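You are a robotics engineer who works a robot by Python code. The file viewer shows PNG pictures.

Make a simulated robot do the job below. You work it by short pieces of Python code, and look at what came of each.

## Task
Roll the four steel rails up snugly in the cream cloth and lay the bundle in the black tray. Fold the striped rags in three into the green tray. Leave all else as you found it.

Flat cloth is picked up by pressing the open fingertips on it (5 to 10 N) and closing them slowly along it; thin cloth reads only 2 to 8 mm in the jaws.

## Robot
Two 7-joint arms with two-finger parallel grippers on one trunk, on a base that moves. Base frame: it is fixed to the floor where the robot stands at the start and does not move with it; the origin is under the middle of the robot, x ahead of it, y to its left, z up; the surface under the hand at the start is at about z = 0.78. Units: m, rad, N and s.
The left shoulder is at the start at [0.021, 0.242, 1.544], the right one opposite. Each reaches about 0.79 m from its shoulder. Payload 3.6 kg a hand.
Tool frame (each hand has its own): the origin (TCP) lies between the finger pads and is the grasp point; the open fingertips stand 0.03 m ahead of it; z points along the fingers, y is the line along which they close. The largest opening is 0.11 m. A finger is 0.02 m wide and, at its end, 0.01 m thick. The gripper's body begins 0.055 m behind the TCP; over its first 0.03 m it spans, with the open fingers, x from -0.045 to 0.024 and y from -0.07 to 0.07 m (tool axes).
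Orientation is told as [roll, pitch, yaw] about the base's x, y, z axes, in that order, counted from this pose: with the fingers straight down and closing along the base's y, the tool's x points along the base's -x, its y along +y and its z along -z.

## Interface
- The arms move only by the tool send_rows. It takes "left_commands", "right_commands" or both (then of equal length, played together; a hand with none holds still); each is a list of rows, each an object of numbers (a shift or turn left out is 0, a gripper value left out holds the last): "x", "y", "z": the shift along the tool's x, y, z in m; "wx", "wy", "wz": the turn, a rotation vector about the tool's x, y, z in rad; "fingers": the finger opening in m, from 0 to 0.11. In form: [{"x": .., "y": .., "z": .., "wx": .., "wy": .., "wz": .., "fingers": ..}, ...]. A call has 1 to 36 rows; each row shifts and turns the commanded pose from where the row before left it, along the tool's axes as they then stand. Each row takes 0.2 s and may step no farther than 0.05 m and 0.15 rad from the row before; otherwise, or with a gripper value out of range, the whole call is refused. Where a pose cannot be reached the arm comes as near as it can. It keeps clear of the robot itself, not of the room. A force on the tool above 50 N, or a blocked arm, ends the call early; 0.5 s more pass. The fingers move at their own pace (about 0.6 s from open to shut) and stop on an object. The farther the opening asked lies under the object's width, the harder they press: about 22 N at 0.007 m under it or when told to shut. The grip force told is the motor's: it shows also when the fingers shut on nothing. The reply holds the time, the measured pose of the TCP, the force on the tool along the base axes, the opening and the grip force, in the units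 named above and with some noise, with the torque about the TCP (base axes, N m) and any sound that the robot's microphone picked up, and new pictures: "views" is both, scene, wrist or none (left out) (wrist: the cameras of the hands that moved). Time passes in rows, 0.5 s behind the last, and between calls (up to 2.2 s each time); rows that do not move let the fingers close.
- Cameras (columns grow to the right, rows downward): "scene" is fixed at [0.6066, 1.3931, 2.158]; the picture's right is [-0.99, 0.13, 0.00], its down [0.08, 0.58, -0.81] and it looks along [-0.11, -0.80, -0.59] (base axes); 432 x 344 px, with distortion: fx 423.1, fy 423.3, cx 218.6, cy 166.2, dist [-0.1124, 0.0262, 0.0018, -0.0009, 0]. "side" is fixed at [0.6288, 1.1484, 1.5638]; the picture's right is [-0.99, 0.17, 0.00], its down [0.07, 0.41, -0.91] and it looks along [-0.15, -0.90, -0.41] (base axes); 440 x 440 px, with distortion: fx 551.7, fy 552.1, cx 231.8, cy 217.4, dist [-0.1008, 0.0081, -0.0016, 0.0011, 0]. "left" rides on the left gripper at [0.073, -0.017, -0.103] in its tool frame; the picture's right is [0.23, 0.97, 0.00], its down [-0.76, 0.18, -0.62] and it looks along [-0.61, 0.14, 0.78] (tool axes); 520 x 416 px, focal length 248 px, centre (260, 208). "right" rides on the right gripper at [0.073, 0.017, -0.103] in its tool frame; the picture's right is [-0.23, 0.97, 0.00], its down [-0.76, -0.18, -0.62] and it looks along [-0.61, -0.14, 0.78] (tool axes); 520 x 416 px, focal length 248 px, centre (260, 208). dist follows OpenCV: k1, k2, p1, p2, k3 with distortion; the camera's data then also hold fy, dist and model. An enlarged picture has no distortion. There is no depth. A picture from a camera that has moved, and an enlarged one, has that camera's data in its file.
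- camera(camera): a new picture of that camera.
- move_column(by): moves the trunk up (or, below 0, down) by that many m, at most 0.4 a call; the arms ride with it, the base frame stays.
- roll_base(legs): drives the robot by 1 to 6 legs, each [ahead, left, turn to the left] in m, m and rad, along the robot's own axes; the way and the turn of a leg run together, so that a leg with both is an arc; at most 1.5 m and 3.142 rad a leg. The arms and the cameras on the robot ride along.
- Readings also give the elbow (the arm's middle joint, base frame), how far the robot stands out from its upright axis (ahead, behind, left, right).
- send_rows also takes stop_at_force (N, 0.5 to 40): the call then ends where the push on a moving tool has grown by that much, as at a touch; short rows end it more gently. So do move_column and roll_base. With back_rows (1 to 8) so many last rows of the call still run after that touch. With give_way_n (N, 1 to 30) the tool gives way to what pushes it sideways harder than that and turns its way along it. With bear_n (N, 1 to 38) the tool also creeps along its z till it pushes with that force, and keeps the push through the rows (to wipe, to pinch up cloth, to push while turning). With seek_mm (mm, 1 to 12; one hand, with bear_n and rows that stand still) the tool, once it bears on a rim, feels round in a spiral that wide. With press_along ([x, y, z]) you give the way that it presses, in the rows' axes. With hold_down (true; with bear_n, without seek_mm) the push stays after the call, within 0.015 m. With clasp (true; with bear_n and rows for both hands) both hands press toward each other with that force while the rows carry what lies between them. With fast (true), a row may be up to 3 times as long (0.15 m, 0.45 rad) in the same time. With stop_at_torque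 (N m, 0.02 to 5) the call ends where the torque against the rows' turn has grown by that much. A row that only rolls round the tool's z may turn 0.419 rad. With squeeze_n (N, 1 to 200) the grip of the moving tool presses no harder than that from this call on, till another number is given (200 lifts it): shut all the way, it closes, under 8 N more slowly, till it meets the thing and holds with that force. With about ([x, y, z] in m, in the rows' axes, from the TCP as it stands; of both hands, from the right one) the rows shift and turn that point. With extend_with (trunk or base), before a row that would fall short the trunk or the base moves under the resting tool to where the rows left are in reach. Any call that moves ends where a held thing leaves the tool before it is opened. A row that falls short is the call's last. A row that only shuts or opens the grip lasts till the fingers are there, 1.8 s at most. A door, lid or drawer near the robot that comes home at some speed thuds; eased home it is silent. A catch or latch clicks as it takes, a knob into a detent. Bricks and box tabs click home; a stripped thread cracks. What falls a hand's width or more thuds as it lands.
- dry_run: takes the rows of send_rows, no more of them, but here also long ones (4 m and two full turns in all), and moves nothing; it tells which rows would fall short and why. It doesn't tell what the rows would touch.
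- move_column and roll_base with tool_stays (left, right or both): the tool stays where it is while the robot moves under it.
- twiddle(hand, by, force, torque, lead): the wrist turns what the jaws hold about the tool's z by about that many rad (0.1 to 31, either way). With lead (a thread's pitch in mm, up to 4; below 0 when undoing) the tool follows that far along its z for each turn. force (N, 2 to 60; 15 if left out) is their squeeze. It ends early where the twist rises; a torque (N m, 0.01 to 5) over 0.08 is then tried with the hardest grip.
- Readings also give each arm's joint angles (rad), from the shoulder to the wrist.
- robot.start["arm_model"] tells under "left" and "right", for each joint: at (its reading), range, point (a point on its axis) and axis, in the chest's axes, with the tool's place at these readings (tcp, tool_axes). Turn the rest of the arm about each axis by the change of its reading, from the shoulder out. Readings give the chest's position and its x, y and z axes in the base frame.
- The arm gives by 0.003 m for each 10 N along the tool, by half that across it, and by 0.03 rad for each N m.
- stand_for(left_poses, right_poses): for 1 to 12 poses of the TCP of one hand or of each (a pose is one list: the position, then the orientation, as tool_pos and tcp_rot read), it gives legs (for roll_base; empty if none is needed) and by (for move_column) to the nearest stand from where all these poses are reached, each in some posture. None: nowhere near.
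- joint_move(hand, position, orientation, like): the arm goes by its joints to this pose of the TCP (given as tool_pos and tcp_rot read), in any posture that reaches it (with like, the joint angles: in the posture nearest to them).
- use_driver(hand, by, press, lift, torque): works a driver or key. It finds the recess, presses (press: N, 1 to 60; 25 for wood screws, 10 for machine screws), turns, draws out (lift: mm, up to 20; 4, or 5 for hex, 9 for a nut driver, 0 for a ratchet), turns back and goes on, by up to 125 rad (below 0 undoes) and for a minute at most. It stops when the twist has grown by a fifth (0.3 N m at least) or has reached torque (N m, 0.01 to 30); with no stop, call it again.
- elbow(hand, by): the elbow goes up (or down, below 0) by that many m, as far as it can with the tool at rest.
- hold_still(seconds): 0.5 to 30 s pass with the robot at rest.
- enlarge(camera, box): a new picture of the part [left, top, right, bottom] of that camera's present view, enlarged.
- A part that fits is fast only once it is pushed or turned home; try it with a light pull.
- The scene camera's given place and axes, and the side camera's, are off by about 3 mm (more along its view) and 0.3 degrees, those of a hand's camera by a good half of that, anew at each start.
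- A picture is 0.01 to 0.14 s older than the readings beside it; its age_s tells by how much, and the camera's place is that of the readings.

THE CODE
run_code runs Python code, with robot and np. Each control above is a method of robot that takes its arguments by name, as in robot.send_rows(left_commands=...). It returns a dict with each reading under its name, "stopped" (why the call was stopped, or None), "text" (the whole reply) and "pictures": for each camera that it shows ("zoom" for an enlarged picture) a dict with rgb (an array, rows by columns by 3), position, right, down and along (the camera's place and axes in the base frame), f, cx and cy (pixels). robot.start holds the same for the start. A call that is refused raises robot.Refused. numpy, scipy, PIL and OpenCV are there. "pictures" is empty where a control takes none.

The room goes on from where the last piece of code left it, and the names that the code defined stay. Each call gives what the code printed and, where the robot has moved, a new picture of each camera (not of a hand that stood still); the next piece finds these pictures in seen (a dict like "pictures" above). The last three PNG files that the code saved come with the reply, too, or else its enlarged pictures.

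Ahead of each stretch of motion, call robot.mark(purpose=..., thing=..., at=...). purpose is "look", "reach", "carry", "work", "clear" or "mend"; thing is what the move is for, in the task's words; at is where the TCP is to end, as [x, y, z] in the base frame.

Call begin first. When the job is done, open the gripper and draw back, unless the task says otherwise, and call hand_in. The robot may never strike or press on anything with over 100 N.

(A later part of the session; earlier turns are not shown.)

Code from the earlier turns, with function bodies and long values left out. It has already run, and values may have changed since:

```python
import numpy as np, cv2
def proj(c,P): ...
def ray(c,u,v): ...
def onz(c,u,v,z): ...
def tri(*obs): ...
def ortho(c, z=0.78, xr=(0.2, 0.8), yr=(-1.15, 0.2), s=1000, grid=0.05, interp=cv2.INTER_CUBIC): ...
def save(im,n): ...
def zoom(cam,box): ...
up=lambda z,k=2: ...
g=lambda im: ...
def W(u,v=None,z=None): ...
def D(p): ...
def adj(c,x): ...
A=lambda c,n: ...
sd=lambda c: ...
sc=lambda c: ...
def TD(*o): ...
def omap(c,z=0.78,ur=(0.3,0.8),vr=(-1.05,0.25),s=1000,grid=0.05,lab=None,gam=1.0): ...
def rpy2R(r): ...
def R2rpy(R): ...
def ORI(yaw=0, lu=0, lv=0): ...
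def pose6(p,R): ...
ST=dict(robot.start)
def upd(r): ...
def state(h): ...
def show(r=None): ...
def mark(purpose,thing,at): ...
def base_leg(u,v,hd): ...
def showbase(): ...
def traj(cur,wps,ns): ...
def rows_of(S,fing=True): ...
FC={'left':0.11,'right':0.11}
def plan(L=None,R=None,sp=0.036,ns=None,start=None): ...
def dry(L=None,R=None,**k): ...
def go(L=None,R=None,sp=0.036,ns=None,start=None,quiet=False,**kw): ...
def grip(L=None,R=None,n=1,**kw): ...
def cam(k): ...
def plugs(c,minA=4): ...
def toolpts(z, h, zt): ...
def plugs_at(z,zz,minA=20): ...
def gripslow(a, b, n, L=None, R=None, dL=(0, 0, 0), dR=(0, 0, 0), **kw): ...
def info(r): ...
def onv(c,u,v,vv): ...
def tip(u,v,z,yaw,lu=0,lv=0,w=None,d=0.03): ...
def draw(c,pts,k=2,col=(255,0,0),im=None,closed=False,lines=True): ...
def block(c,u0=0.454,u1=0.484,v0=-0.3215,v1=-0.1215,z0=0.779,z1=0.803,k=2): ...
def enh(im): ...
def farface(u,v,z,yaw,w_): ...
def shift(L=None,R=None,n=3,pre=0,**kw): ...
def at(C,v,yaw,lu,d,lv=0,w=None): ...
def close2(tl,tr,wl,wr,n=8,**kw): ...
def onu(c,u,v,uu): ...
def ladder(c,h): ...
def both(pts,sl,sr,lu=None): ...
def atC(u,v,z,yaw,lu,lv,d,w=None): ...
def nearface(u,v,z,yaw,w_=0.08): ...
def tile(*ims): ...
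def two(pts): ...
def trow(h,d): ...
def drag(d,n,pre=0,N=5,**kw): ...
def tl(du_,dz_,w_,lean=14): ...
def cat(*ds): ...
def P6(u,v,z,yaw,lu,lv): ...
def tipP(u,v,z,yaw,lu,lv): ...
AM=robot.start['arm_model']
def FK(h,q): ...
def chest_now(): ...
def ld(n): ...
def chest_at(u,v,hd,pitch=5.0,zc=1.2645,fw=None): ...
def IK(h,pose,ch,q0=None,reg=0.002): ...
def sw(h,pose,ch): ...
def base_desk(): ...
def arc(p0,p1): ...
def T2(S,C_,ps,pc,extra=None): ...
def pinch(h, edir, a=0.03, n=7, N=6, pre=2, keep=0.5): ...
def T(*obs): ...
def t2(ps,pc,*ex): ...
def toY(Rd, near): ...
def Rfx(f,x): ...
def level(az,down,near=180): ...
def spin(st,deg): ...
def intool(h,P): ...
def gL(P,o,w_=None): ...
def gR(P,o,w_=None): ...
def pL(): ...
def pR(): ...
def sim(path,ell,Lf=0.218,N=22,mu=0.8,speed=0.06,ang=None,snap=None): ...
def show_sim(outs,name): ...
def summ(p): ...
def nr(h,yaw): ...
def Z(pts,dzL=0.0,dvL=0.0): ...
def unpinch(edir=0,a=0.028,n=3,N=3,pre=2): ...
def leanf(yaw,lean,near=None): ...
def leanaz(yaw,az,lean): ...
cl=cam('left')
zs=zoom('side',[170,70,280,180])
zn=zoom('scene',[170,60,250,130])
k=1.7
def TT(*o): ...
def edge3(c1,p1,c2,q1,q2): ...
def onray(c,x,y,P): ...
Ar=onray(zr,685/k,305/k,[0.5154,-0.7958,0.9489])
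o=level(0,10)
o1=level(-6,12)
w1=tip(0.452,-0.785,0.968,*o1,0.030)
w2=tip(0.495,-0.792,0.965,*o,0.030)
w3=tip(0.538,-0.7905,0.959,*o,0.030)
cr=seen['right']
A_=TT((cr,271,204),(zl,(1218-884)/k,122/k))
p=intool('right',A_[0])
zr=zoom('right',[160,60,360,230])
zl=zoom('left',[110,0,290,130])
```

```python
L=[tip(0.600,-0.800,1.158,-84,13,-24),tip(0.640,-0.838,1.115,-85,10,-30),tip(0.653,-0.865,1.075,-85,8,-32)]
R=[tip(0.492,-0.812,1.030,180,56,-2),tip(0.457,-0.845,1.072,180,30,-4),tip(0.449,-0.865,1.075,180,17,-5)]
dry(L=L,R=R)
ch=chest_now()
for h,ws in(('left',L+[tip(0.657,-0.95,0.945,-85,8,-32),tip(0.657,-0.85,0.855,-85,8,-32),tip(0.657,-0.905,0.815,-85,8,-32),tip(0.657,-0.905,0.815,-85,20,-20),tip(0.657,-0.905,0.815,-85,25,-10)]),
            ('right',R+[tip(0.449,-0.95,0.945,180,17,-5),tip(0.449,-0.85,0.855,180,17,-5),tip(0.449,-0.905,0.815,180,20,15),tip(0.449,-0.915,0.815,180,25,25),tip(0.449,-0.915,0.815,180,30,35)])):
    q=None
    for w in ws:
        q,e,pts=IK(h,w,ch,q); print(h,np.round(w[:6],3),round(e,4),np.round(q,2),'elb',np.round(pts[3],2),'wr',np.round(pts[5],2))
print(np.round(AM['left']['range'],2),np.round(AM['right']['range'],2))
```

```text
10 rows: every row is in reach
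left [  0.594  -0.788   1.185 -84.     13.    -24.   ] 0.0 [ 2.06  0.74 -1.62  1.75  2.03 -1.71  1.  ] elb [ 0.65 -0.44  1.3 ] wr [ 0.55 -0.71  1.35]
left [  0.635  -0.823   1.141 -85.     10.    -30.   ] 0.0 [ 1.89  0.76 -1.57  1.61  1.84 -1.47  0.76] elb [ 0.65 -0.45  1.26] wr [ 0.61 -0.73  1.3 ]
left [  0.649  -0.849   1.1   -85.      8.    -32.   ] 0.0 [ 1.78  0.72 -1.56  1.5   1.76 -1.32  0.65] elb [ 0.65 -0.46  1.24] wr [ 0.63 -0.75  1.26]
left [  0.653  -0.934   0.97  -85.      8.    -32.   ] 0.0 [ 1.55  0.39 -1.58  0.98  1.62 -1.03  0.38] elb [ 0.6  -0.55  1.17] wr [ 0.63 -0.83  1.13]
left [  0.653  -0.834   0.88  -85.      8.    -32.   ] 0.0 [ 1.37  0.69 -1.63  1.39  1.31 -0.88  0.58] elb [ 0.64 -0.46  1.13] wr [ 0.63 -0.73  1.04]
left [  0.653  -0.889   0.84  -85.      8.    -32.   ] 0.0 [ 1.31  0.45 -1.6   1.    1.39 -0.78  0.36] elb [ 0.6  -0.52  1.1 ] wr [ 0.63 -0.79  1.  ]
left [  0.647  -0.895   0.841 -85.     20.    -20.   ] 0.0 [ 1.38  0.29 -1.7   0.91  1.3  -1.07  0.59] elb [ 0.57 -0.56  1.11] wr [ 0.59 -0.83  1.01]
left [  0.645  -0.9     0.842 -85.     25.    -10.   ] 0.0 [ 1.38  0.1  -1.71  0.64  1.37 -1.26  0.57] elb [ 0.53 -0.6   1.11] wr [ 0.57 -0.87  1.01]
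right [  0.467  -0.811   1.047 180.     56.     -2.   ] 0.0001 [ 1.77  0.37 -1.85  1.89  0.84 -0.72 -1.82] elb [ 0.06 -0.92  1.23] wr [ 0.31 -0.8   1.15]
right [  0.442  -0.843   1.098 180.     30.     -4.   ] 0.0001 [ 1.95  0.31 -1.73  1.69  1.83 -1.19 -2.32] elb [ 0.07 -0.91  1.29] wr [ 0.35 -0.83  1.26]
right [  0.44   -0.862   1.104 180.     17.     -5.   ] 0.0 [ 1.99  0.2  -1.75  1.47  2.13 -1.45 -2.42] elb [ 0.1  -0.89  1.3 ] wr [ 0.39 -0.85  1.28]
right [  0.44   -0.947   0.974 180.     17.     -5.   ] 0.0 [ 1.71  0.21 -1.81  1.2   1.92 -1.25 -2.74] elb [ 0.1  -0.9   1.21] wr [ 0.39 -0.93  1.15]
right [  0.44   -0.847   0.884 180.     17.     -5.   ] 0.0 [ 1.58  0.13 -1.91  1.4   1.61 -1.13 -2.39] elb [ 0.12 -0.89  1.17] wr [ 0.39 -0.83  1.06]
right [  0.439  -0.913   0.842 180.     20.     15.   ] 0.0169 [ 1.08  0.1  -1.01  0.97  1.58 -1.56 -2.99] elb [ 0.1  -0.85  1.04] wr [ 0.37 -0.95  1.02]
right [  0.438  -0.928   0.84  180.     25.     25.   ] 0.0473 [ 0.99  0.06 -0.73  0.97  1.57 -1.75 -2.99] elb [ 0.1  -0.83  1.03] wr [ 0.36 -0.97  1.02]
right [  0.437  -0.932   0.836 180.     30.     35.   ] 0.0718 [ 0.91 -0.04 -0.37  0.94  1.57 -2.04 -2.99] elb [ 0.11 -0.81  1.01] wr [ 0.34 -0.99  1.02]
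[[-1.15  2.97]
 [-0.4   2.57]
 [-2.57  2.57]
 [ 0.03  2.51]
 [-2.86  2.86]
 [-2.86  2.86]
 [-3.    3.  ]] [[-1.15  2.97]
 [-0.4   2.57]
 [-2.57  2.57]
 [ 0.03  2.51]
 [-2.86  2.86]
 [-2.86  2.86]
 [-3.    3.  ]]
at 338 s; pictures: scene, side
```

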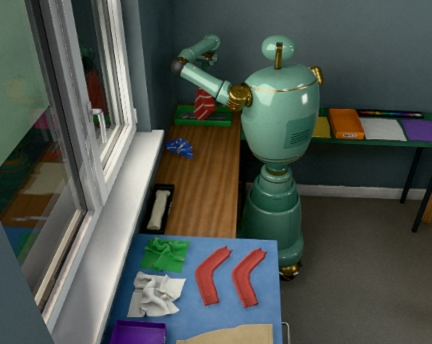

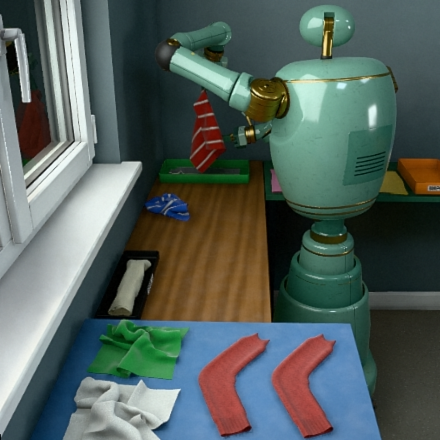

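```python
q0=np.array([1.7,0.2,-1.8,1.3,1.8,-1.2,-2.5])
for (v,z) in [(-0.865,1.075),(-0.95,0.945),(-0.85,0.855),(-0.905,0.812),(-0.93,0.82)]:
    for (yaw,lu,lv) in [(180,10,-20),(180,10,-10),(180,10,0),(180,18,0),(180,18,8),(190,18,8),(170,18,8)]:
        q,e,pts=IK('right',tip(0.449,v,z,yaw,lu,lv),ch,q0); print((v,z),(yaw,lu,lv),round(e,4),np.round(q,2))
```

```text
(-0.865, 1.075) (180, 10, -20) 0.0 [ 2.1   0.03 -1.88  1.45  2.09 -1.58 -2.22]
(-0.865, 1.075) (180, 10, -10) 0.0 [ 2.03  0.09 -1.8   1.37  2.2  -1.59 -2.37]
(-0.865, 1.075) (180, 10, 0) 0.0 [ 1.96  0.12 -1.72  1.27  2.32 -1.64 -2.49]
(-0.865, 1.075) (180, 18, 0) 0.0 [ 1.94  0.23 -1.69  1.43  2.17 -1.46 -2.49]
(-0.865, 1.075) (180, 18, 8) 0.0 [ 1.88  0.24 -1.62  1.34  2.29 -1.51 -2.61]
(-0.865, 1.075) (190, 18, 8) 0.0 [ 1.86  0.24 -1.6   1.34  2.28 -1.54 -2.77]
(-0.865, 1.075) (170, 18, 8) 0.0 [ 1.9   0.23 -1.65  1.34  2.31 -1.49 -2.45]
(-0.95, 0.945) (180, 10, -20) 0.0 [ 1.77  0.08 -1.92  1.24  1.76 -1.39 -2.44]
(-0.95, 0.945) (180, 10, -10) 0.0 [ 1.72  0.11 -1.83  1.13  1.92 -1.41 -2.65]
(-0.95, 0.945) (180, 10, 0) 0.0 [ 1.66  0.1  -1.71  0.96  2.08 -1.5  -2.83]
(-0.95, 0.945) (180, 18, 0) 0.0 [ 1.65  0.23 -1.7   1.15  1.98 -1.31 -2.84]
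(-0.95, 0.945) (180, 18, 8) 0.0 [ 1.6   0.2  -1.6   0.99  2.13 -1.41 -2.99]
(-0.95, 0.945) (190, 18, 8) 0.0032 [ 1.22  0.05 -0.75  1.01  1.6  -1.98 -2.99]
(-0.95, 0.945) (170, 18, 8) 0.0 [ 1.61  0.2  -1.63  0.99  2.15 -1.4  -2.82]
(-0.85, 0.855) (180, 10, -20) 0.0 [ 1.64 -0.05 -2.03  1.36  1.57 -1.36 -2.1 ]
(-0.85, 0.855) (180, 10, -10) 0.0 [ 1.62  0.02 -1.95  1.31  1.69 -1.28 -2.33]
(-0.85, 0.855) (180, 10, 0) 0.0 [ 1.56  0.07 -1.86  1.23  1.86 -1.26 -2.57]
(-0.85, 0.855) (180, 18, 0) 0.0 [ 1.55  0.17 -1.86  1.37  1.68 -1.1  -2.53]
(-0.85, 0.855) (180, 18, 8) 0.0 [ 1.49  0.19 -1.77  1.28  1.86 -1.13 -2.75]
(-0.85, 0.855) (190, 18, 8) 0.0 [ 1.48  0.19 -1.75  1.28  1.85 -1.14 -2.92]
(-0.85, 0.855) (170, 18, 8) 0.0 [ 1.5   0.18 -1.79  1.28  1.87 -1.11 -2.58]
(-0.905, 0.812) (180, 10, -20) 0.0 [ 1.52 -0.02 -2.03  1.14  1.5  -1.23 -2.33]
(-0.905, 0.812) (180, 10, -10) 0.0 [ 1.5   0.02 -1.94  1.07  1.67 -1.19 -2.59]
(-0.905, 0.812) (180, 10, 0) 0.0 [ 1.44  0.03 -1.81  0.93  1.86 -1.23 -2.85]
(-0.905, 0.812) (180, 18, 0) 0.0 [ 1.44  0.15 -1.82  1.1   1.73 -1.04 -2.82]
(-0.905, 0.812) (180, 18, 8) 0.001 [ 1.19  0.12 -1.28  0.97  1.64 -1.39 -2.99]
(-0.905, 0.812) (190, 18, 8) 0.0194 [ 1.2   0.16 -1.34  1.09  1.57 -1.38 -2.99]
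(-0.905, 0.812) (170, 18, 8) 0.0 [ 1.39  0.13 -1.71  0.96  1.93 -1.13 -2.88]
(-0.93, 0.82) (180, 10, -20) 0.0 [ 1.53 -0.01 -2.01  1.09  1.52 -1.21 -2.42]
(-0.93, 0.82) (180, 10, -10) 0.0 [ 1.5   0.03 -1.91  0.99  1.71 -1.19 -2.68]
(-0.93, 0.82) (180, 10, 0) 0.0001 [ 1.44  0.02 -1.77  0.83  1.9  -1.27 -2.94]
(-0.93, 0.82) (180, 18, 0) 0.0 [ 1.44  0.15 -1.78  1.02  1.79 -1.07 -2.92]
(-0.93, 0.82) (180, 18, 8) 0.0097 [ 1.17  0.11 -1.17  0.93  1.58 -1.46 -2.99]
(-0.93, 0.82) (190, 18, 8) 0.0283 [ 1.21  0.17 -1.31  1.06  1.57 -1.41 -2.99]
(-0.93, 0.82) (170, 18, 8) 0.0001 [ 1.39  0.12 -1.67  0.85  1.98 -1.18 -2.97]
at 338 s; pictures: none, as the robot has not moved
```

```python
L=[tip(0.600,-0.800,1.158,-84,13,-24),tip(0.640,-0.838,1.115,-85,10,-30),tip(0.655,-0.865,1.070,-85,8,-32)]
R=[tip(0.492,-0.812,1.030,180,56,-3),tip(0.457,-0.845,1.070,180,28,-7),tip(0.449,-0.865,1.070,180,10,-10)]
mark('carry','red striped rag',L[-1])
r=go(L=L,R=R,ns=[5,5,4])
def views(sb=[150,70,300,220],nb=[160,60,260,140]):
    global zs,zn,cr,cl
    zs=zoom('side',sb); zn=zoom('scene',nb); cr=cam('right'); cl=cam('left')
    save(tile(g(up(zs,2)),g(up(zn,2))),'b.png'); save(tile(g(up(cr,1.7)),g(up(cl,1.7))),'a.png')
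views()
```

```text
["left joints allow a turn about the tool's z of: [3.665, -2.269]", "right joints allow a turn about the tool's z of: [5.934, -0.698]"]
left p [ 0.6521 -0.8488  1.0944] o [-84.9   8.1 -32.1] w 0.0023 gf 21.9 F [ 0.3 -0.  -0.3] elb [ 0.65 -0.46  1.23] q [ 1.74  0.72 -1.52  1.51  1.74 -1.34  0.66]
right p [ 0.4437 -0.8596  1.0984] o [180.   10.2  -9.8] w 0.002 gf 22.2 F [-0.3 -0.5  0.5] elb [ 0.13 -0.85  1.34] q [ 2.17  0.04 -2.    1.39  2.31 -1.38 -2.48]
at 342 s; pictures: scene, right, left, side, b.png, a.png
```

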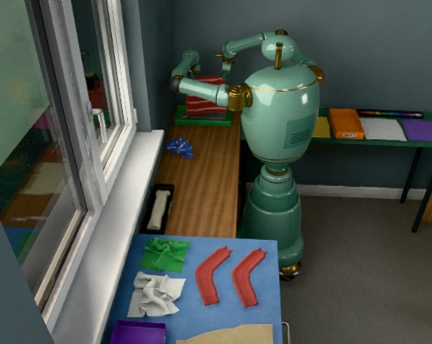

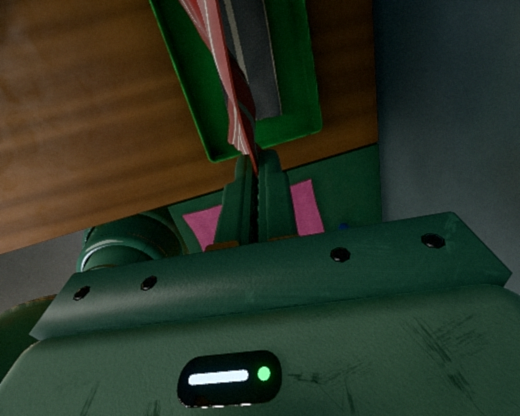

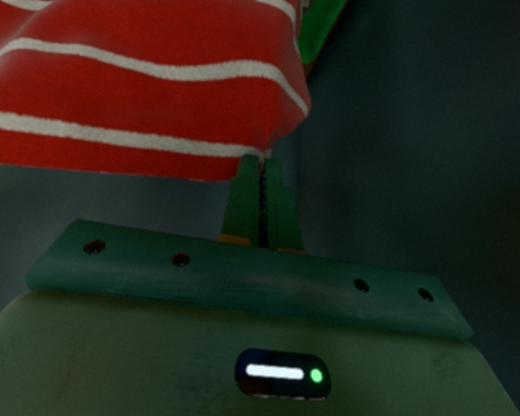

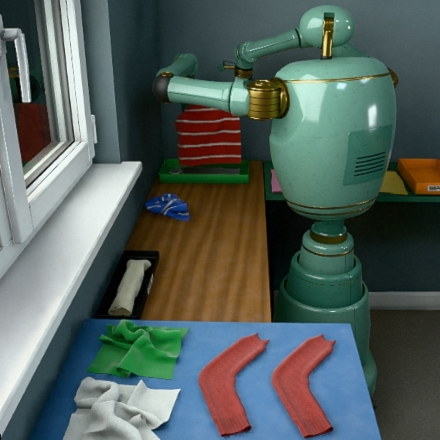

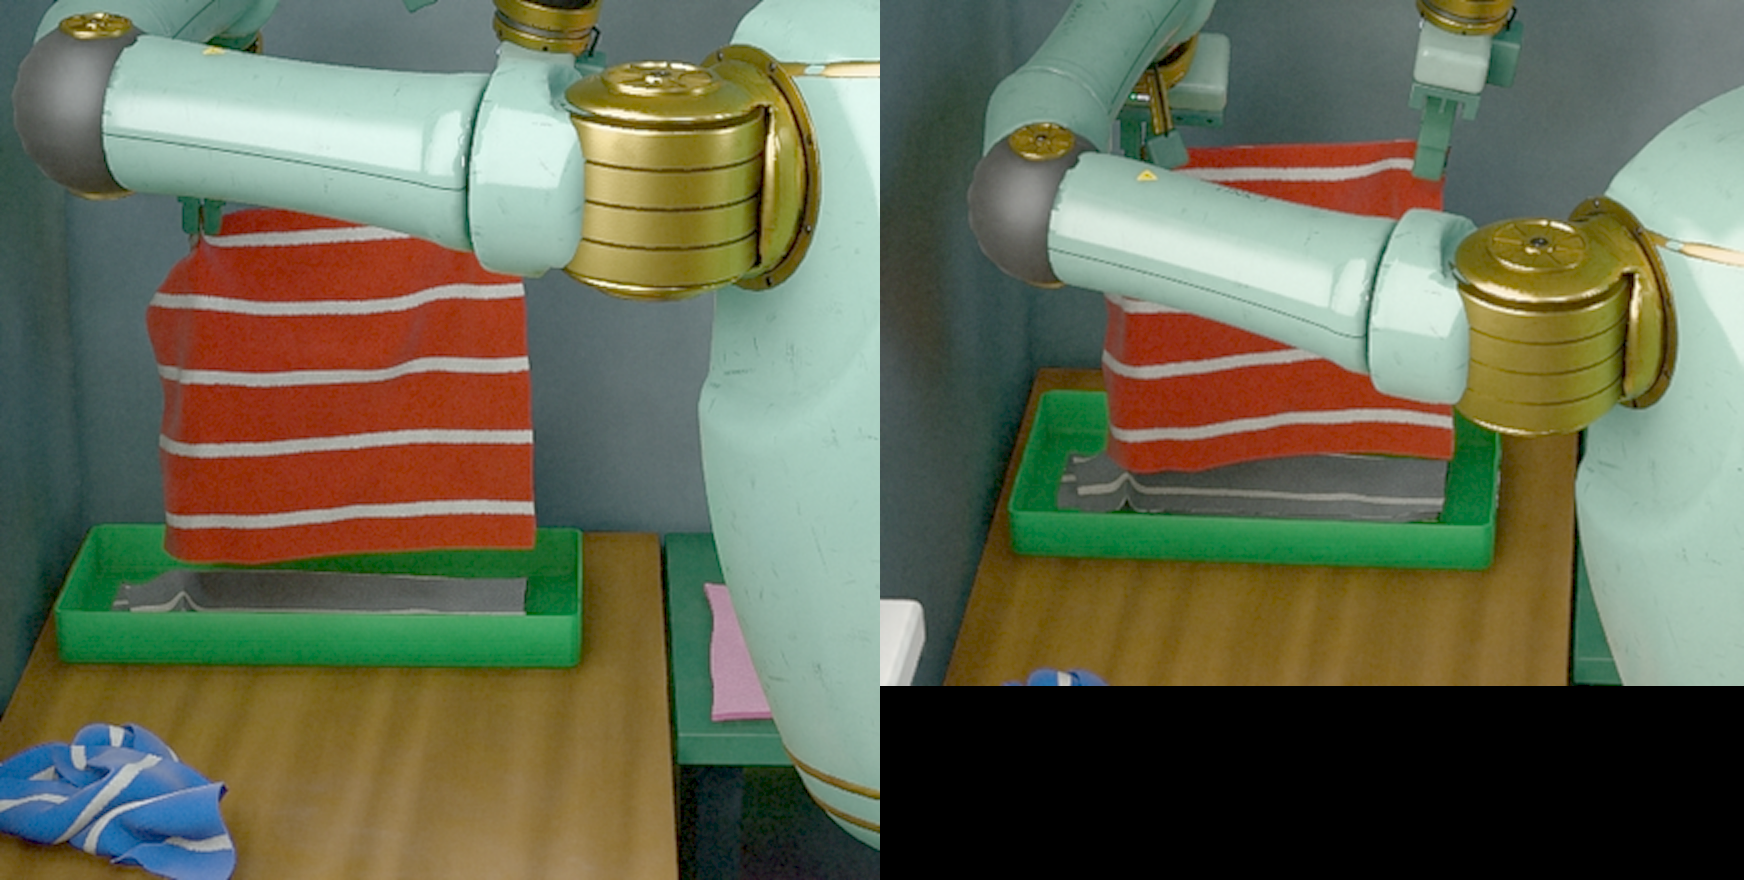

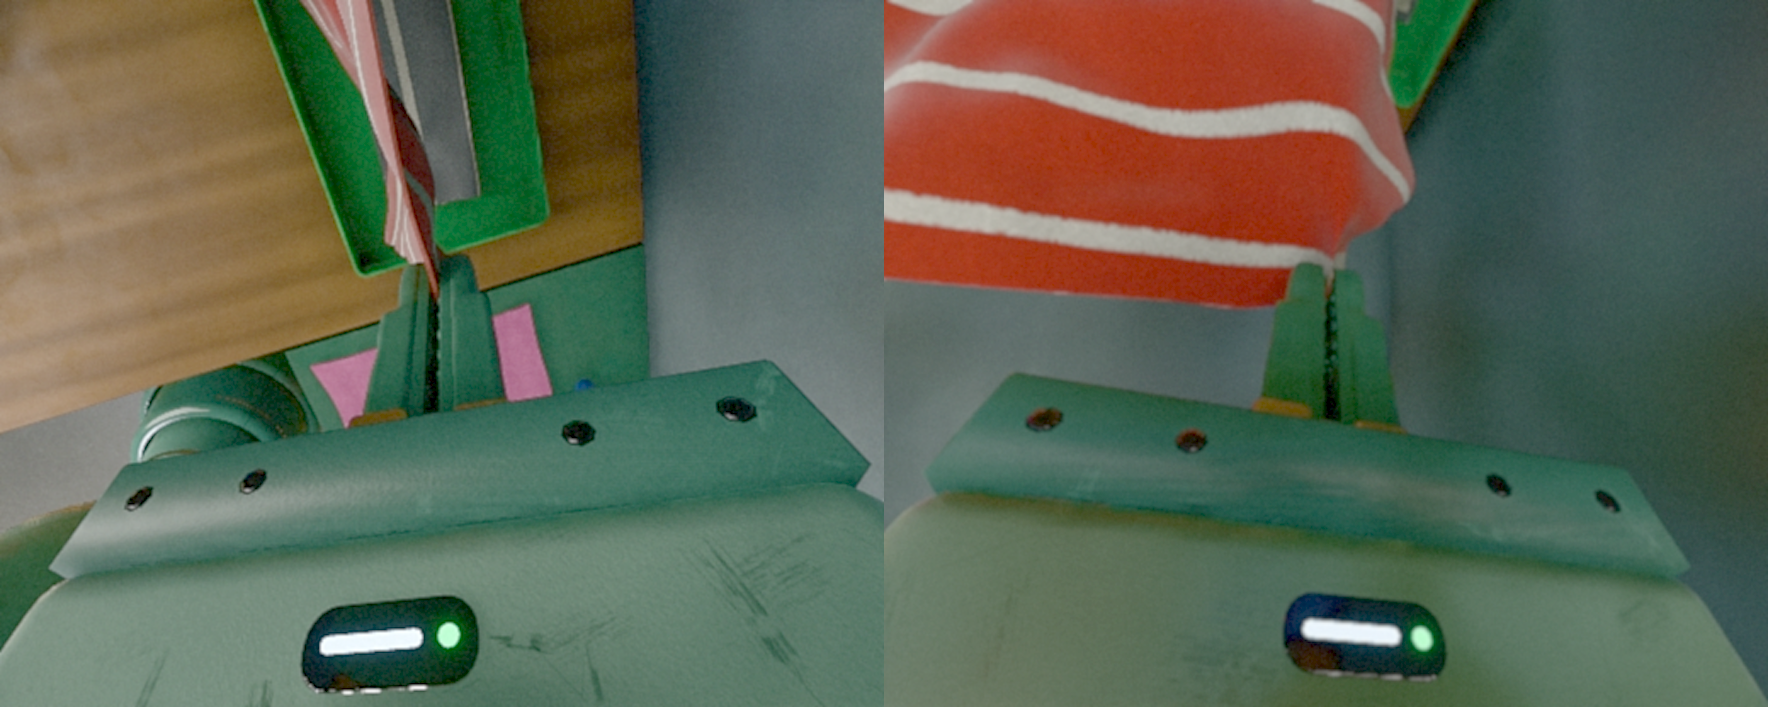

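```python
zs=zoom('side',[165,100,235,180]); zn=zoom('scene',[175,70,235,125])
save(tile(g(up(zs,2)),g(up(zn,2))),'b.png')
zr=zoom('right',[130,0,330,160]); zl=zoom('left',[180,0,380,160])
save(tile(g(up(zr,1.7)),g(up(zl,1.7))),'a.png')
```

```text
at 343 s; pictures: b.png, a.png
```

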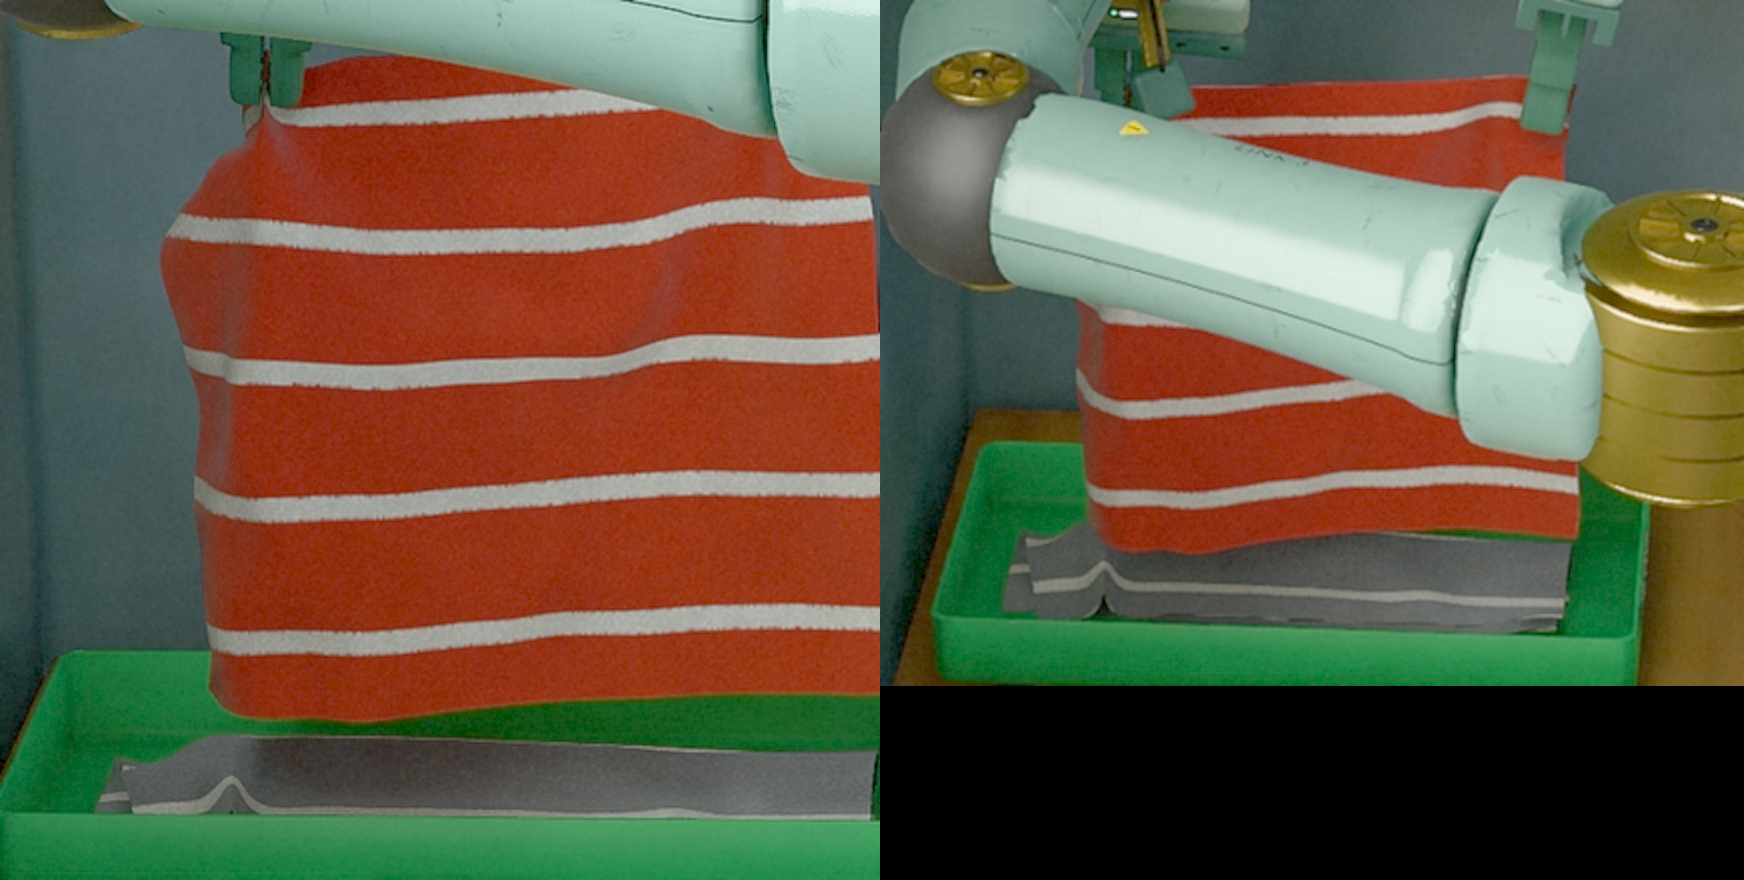

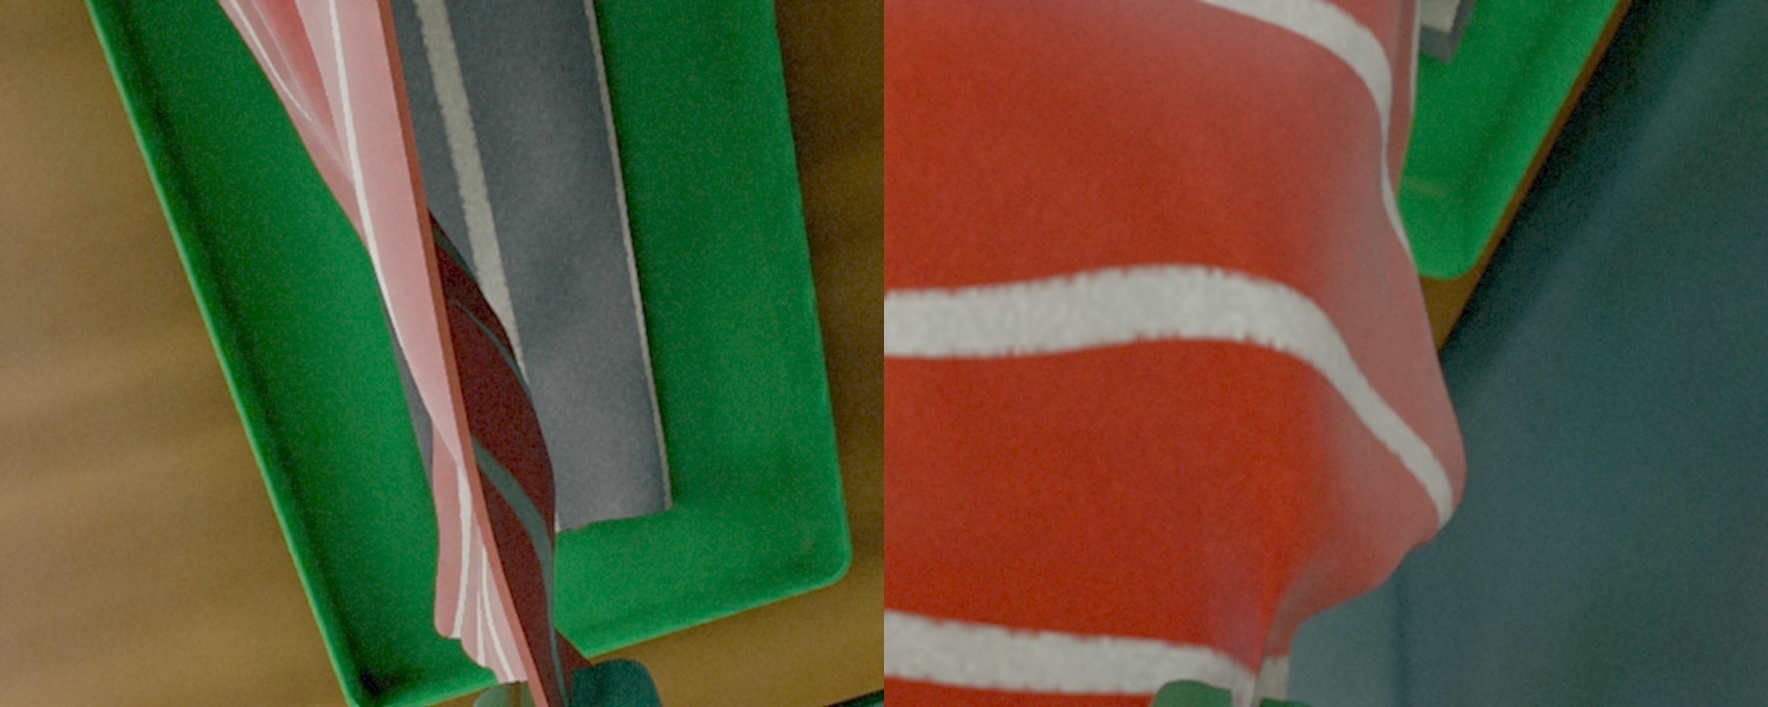

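```python
for az,lean in [(-45,38),(-35,38),(-45,45),(-25,35)]:
    o=leanf(az,lean) if False else None
    # lean direction az (fingers point that way), pleat axis opposite
    yaw=az
    o=leanaz(yaw,az,lean); print(az,lean,np.round(o,1),'x',np.round(D(ORI(*o)[:,0]),2),'z',np.round(D(ORI(*o)[:,2]),2))
    pts=[(-0.865,1.05),(-0.95,0.945),(-0.85,0.855),(-0.905,0.812)]
    dry(L=[tip(0.655,v,z,*o) for v,z in pts],R=[tip(0.449,v,z,180,10,-10) for v,z in pts])
```

```text
-45 38 [-38.2  28.9 -25.8] x [-0.56  0.56 -0.62] z [ 0.44 -0.44 -0.79]
18 rows: every row is in reach
-35 38 [-28.9  32.6 -20.7] x [-0.65  0.45 -0.62] z [ 0.5  -0.35 -0.79]
19 rows: every row is in reach
-45 45 [-35.3  35.3 -30. ] x [-0.5   0.5  -0.71] z [ 0.5  -0.5  -0.71]
18 rows: every row is in reach
-25 35 [-20.9  32.4 -14. ] x [-0.74  0.35 -0.57] z [ 0.52 -0.24 -0.82]
21 rows: every row is in reach
at 343 s; pictures: scene, side
```

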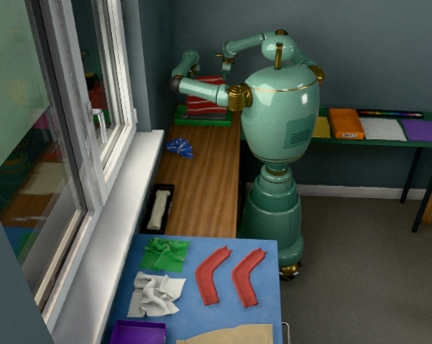

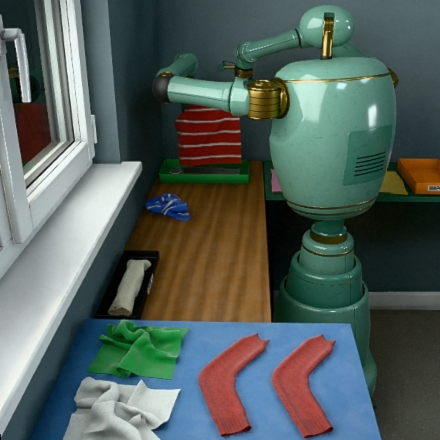

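```python
print(TT((sd(zs),355/2,722/2),(sc(zn),(1195-880)/2,554/2)), TT((sd(zs),212/2,692/2),(sc(zn),(1088-880)/2,528/2)))
oL=leanaz(-38,-38,38); print(oL)
o_mid=leanaz(-62,-58,35)
L=[tip(0.655,-0.866,1.064,*o_mid),tip(0.655,-0.867,1.058,*oL)]
R=[tip(0.449,-0.866,1.063,180,10,-10),tip(0.449,-0.867,1.056,180,10,-10)]
mark('work','red striped rag',L[-1])
r=go(L=L,R=R)
views([160,95,260,190],[170,65,245,130])
```

```text
(array([ 0.6212, -0.8183,  0.8494]), array([0.1, 0.1])) (array([ 0.6751, -0.8255,  0.8581]), array([1.3, 1.3]))
(-31.619006537464557, 31.61900653746455, -22.274172038064684)
["left joints allow a turn about the tool's z of: [4.887, -1.047]", "right joints allow a turn about the tool's z of: [5.236, -0.349]"]
left p [ 0.6386 -0.8558  1.0829] o [-31.9  31.7 -22.4] w 0.0026 gf 21.6 F [-2.8  0.7  0.6] elb [ 0.63 -0.51  1.25] q [ 1.83  0.56 -1.7   1.56  1.52 -1.63  1.88]
right p [ 0.4441 -0.8624  1.0851] o [180.1   9.9 -10.3] w 0.002 gf 21.8 F [ 2.8 -1.   0.2] elb [ 0.13 -0.85  1.34] q [ 2.16  0.03 -2.04  1.38  2.29 -1.34 -2.49]
at 346 s; pictures: scene, right, left, side, b.png, a.png
```

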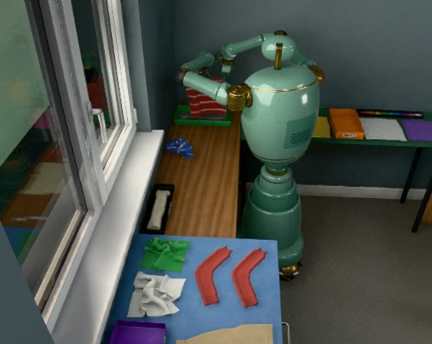

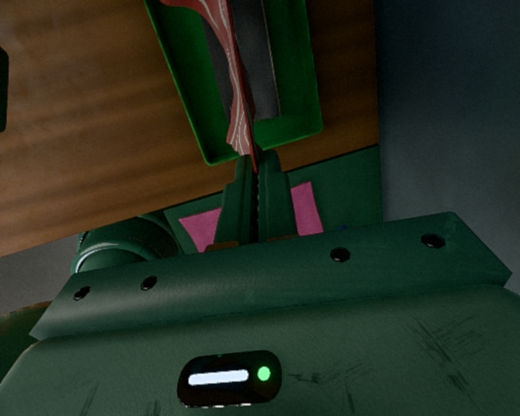

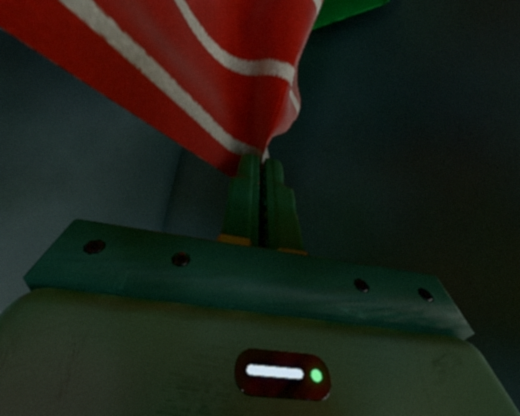

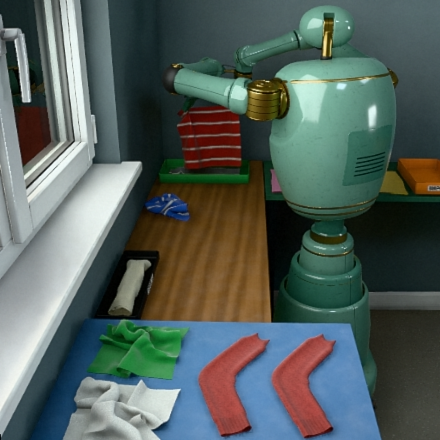

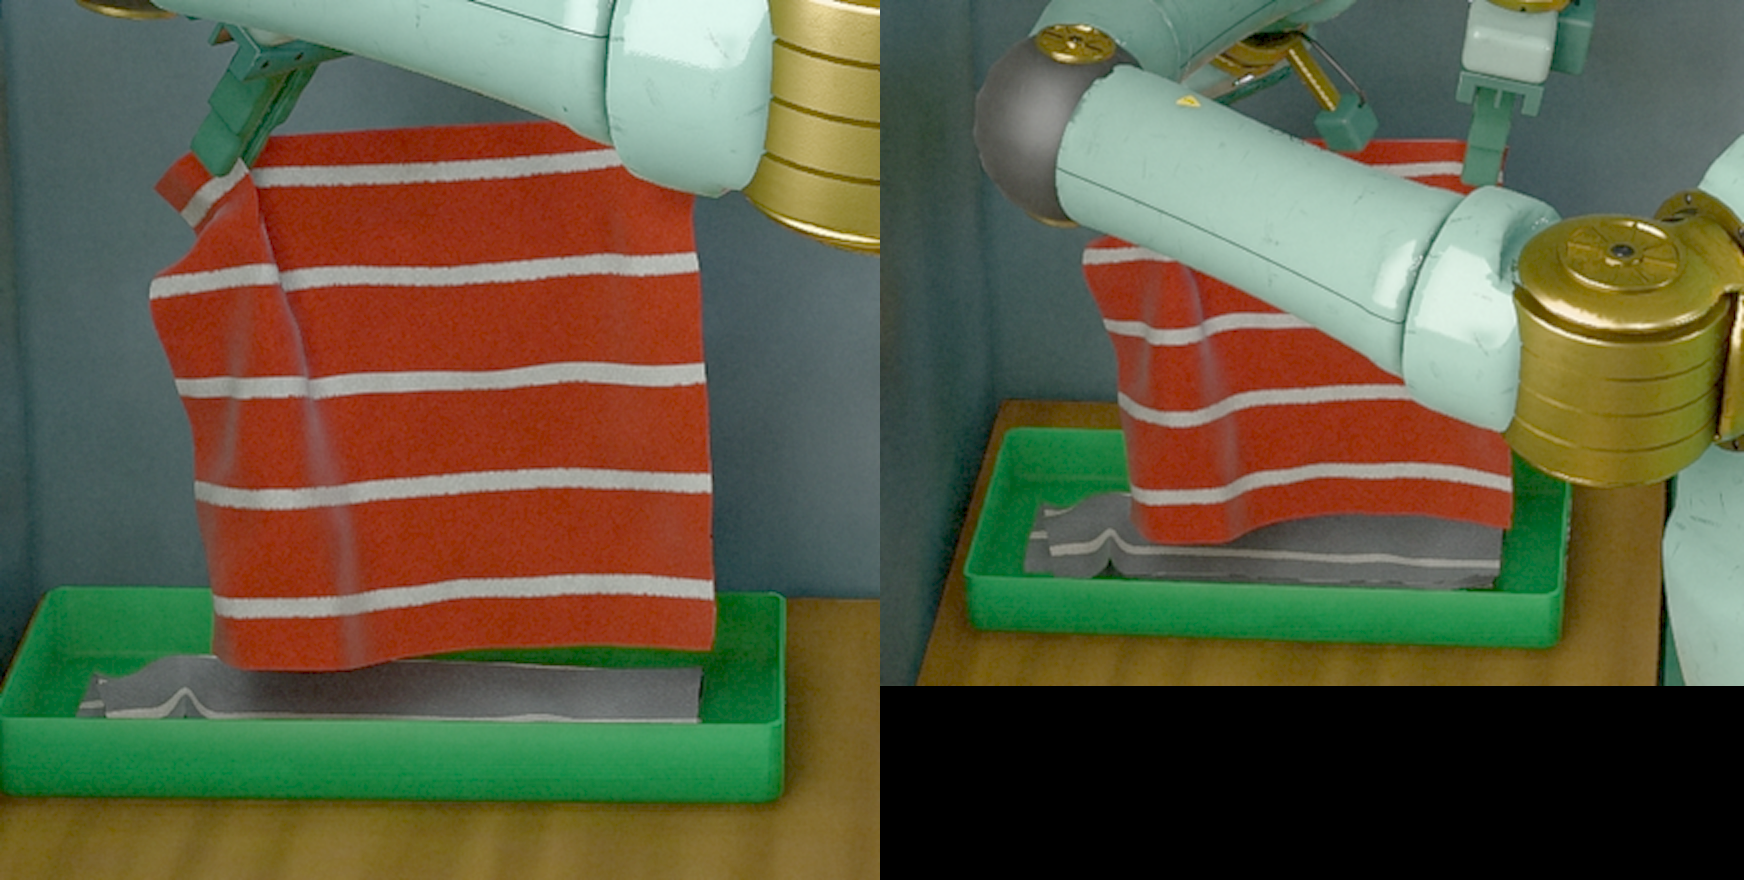

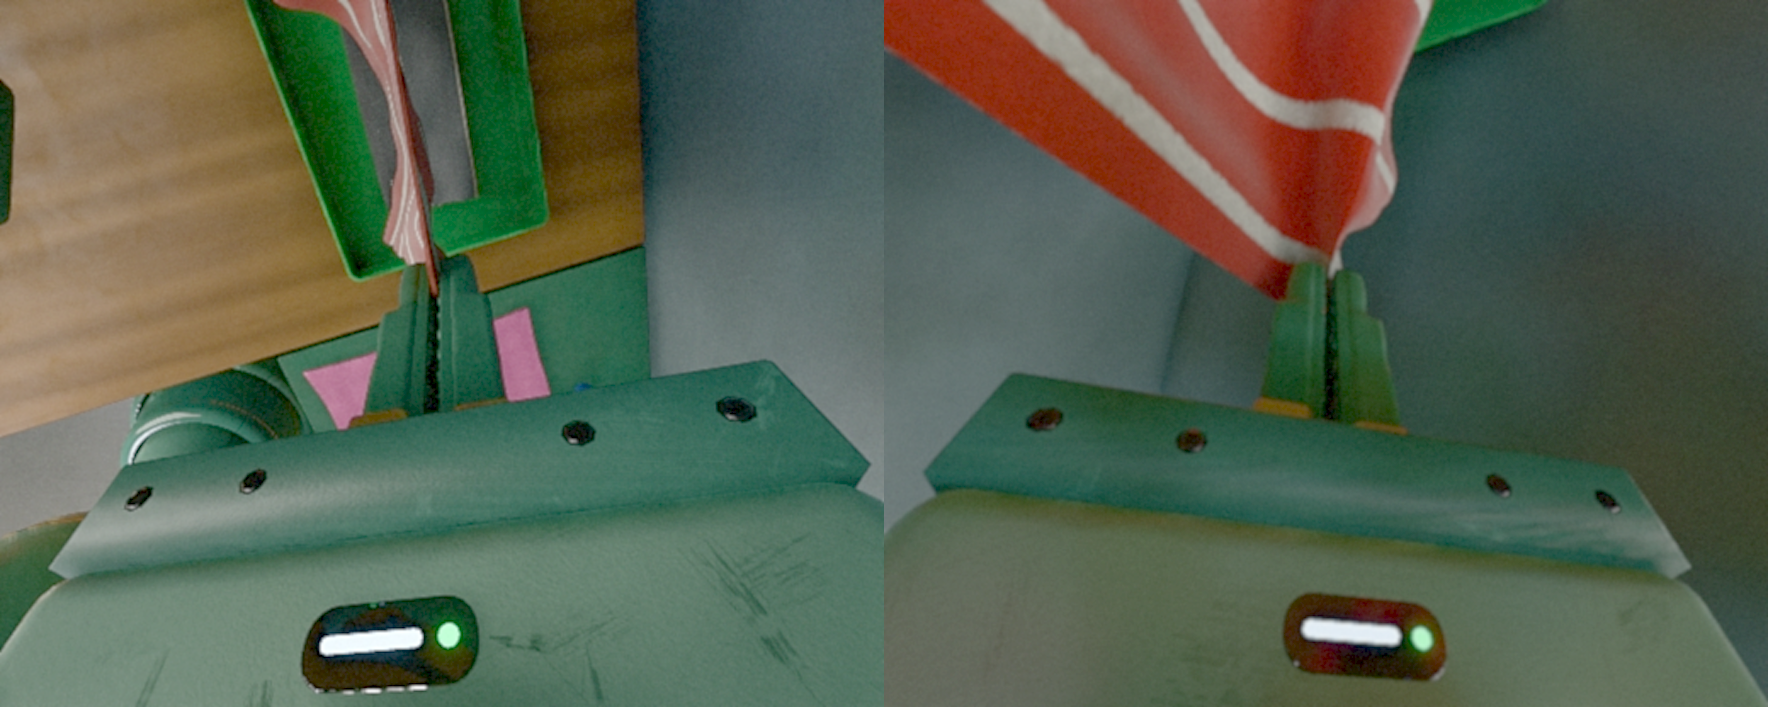

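```python
for o in [(-88,24,-45),(-90,28,-50),(-90,30,-35)]:
    print(o,'x',np.round(D(ORI(*o)[:,0]),2),'z',np.round(D(ORI(*o)[:,2]),2))
    pts=[(-0.88,1.05),(-0.95,0.945),(-0.85,0.87)]
    dry(L=[tip(0.665,v,z,*o) for v,z in pts],R=[tip(0.459,v,z,180,10,-10) for v,z in pts])
    q=None
    for v,z in pts:
        q,e,P=IK('left',tip(0.665,v,z,*o),ch,q); print(np.round(q,2),'elb',np.round(P[3],2),'wr',np.round(P[5],2))
```

```text
(-88, 24, -45) x [ 0.26  0.71 -0.66] z [ 0.29 -0.71 -0.65]
18 rows: every row is in reach
[ 1.78  0.78 -1.75  1.69  1.17 -0.98  0.74] elb [ 0.66 -0.44  1.23] wr [ 0.6  -0.72  1.19]
[ 1.56  0.51 -1.77  1.27  0.98 -0.75  0.7 ] elb [ 0.62 -0.52  1.17] wr [ 0.6  -0.79  1.09]
[ 1.34  0.77 -1.71  1.58  0.6  -0.76  0.92] elb [ 0.65 -0.43  1.12] wr [ 0.6  -0.69  1.01]
(-90, 28, -50) x [ 0.36  0.64 -0.68] z [ 0.3  -0.77 -0.57]
19 rows: every row is in reach
[ 1.81  0.8  -1.85  1.74  0.95 -0.87  0.81] elb [ 0.66 -0.43  1.23] wr [ 0.6  -0.71  1.17]
[ 1.56  0.53 -1.84  1.32  0.73 -0.67  0.83] elb [ 0.63 -0.51  1.17] wr [ 0.6  -0.78  1.07]
[ 1.32  0.79 -1.74  1.6   0.35 -0.71  1.03] elb [ 0.65 -0.43  1.12] wr [ 0.6  -0.68  0.99]
(-90, 30, -35) x [ 0.29  0.82 -0.5 ] z [ 0.41 -0.57 -0.71]
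18 rows: every row is in reach
[ 1.81  0.67 -1.76  1.63  1.28 -1.26  0.77] elb [ 0.65 -0.48  1.24] wr [ 0.57 -0.75  1.21]
[ 1.6   0.4  -1.8   1.2   1.1  -1.01  0.69] elb [ 0.6  -0.55  1.18] wr [ 0.57 -0.82  1.1 ]
[ 1.45  0.67 -1.82  1.56  0.78 -1.04  0.94] elb [ 0.64 -0.47  1.14] wr [ 0.57 -0.72  1.03]
at 347 s; pictures: scene, side
```

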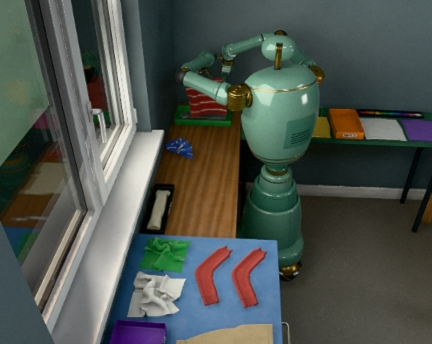

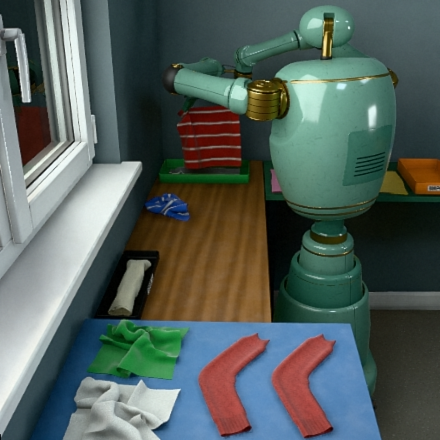

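```python
oL=(-90,30,-46)
L=[tip(0.659,-0.872,1.057,-60,31,-35),tip(0.665,-0.878,1.055,*oL)]
R=[tip(0.455,-0.872,1.054,180,10,-10),tip(0.461,-0.878,1.052,180,10,-10)]
mark('mend','red striped rag',L[-1])
r=go(L=L,R=R)
views([160,95,260,190],[170,65,245,130])
```

```text
["left joints allow a turn about the tool's z of: [4.189, -2.443]", "right joints allow a turn about the tool's z of: [5.934, -0.698]"]
left p [ 0.6561 -0.8563  1.0723] o [-89.4  29.9 -45.6] w 0.0023 gf 21.9 F [ 0.3  0.3 -0.4] elb [ 0.66 -0.44  1.22] q [ 1.74  0.79 -1.71  1.74  1.06 -1.06  0.75]
right p [ 0.4549 -0.8724  1.0813] o [180.1   9.8 -10.3] w 0.002 gf 21.9 F [-0.3 -0.8  0.5] elb [ 0.14 -0.85  1.33] q [ 2.12  0.   -2.03  1.3   2.29 -1.36 -2.53]
at 350 s; pictures: scene, right, left, side, b.png, a.png
```

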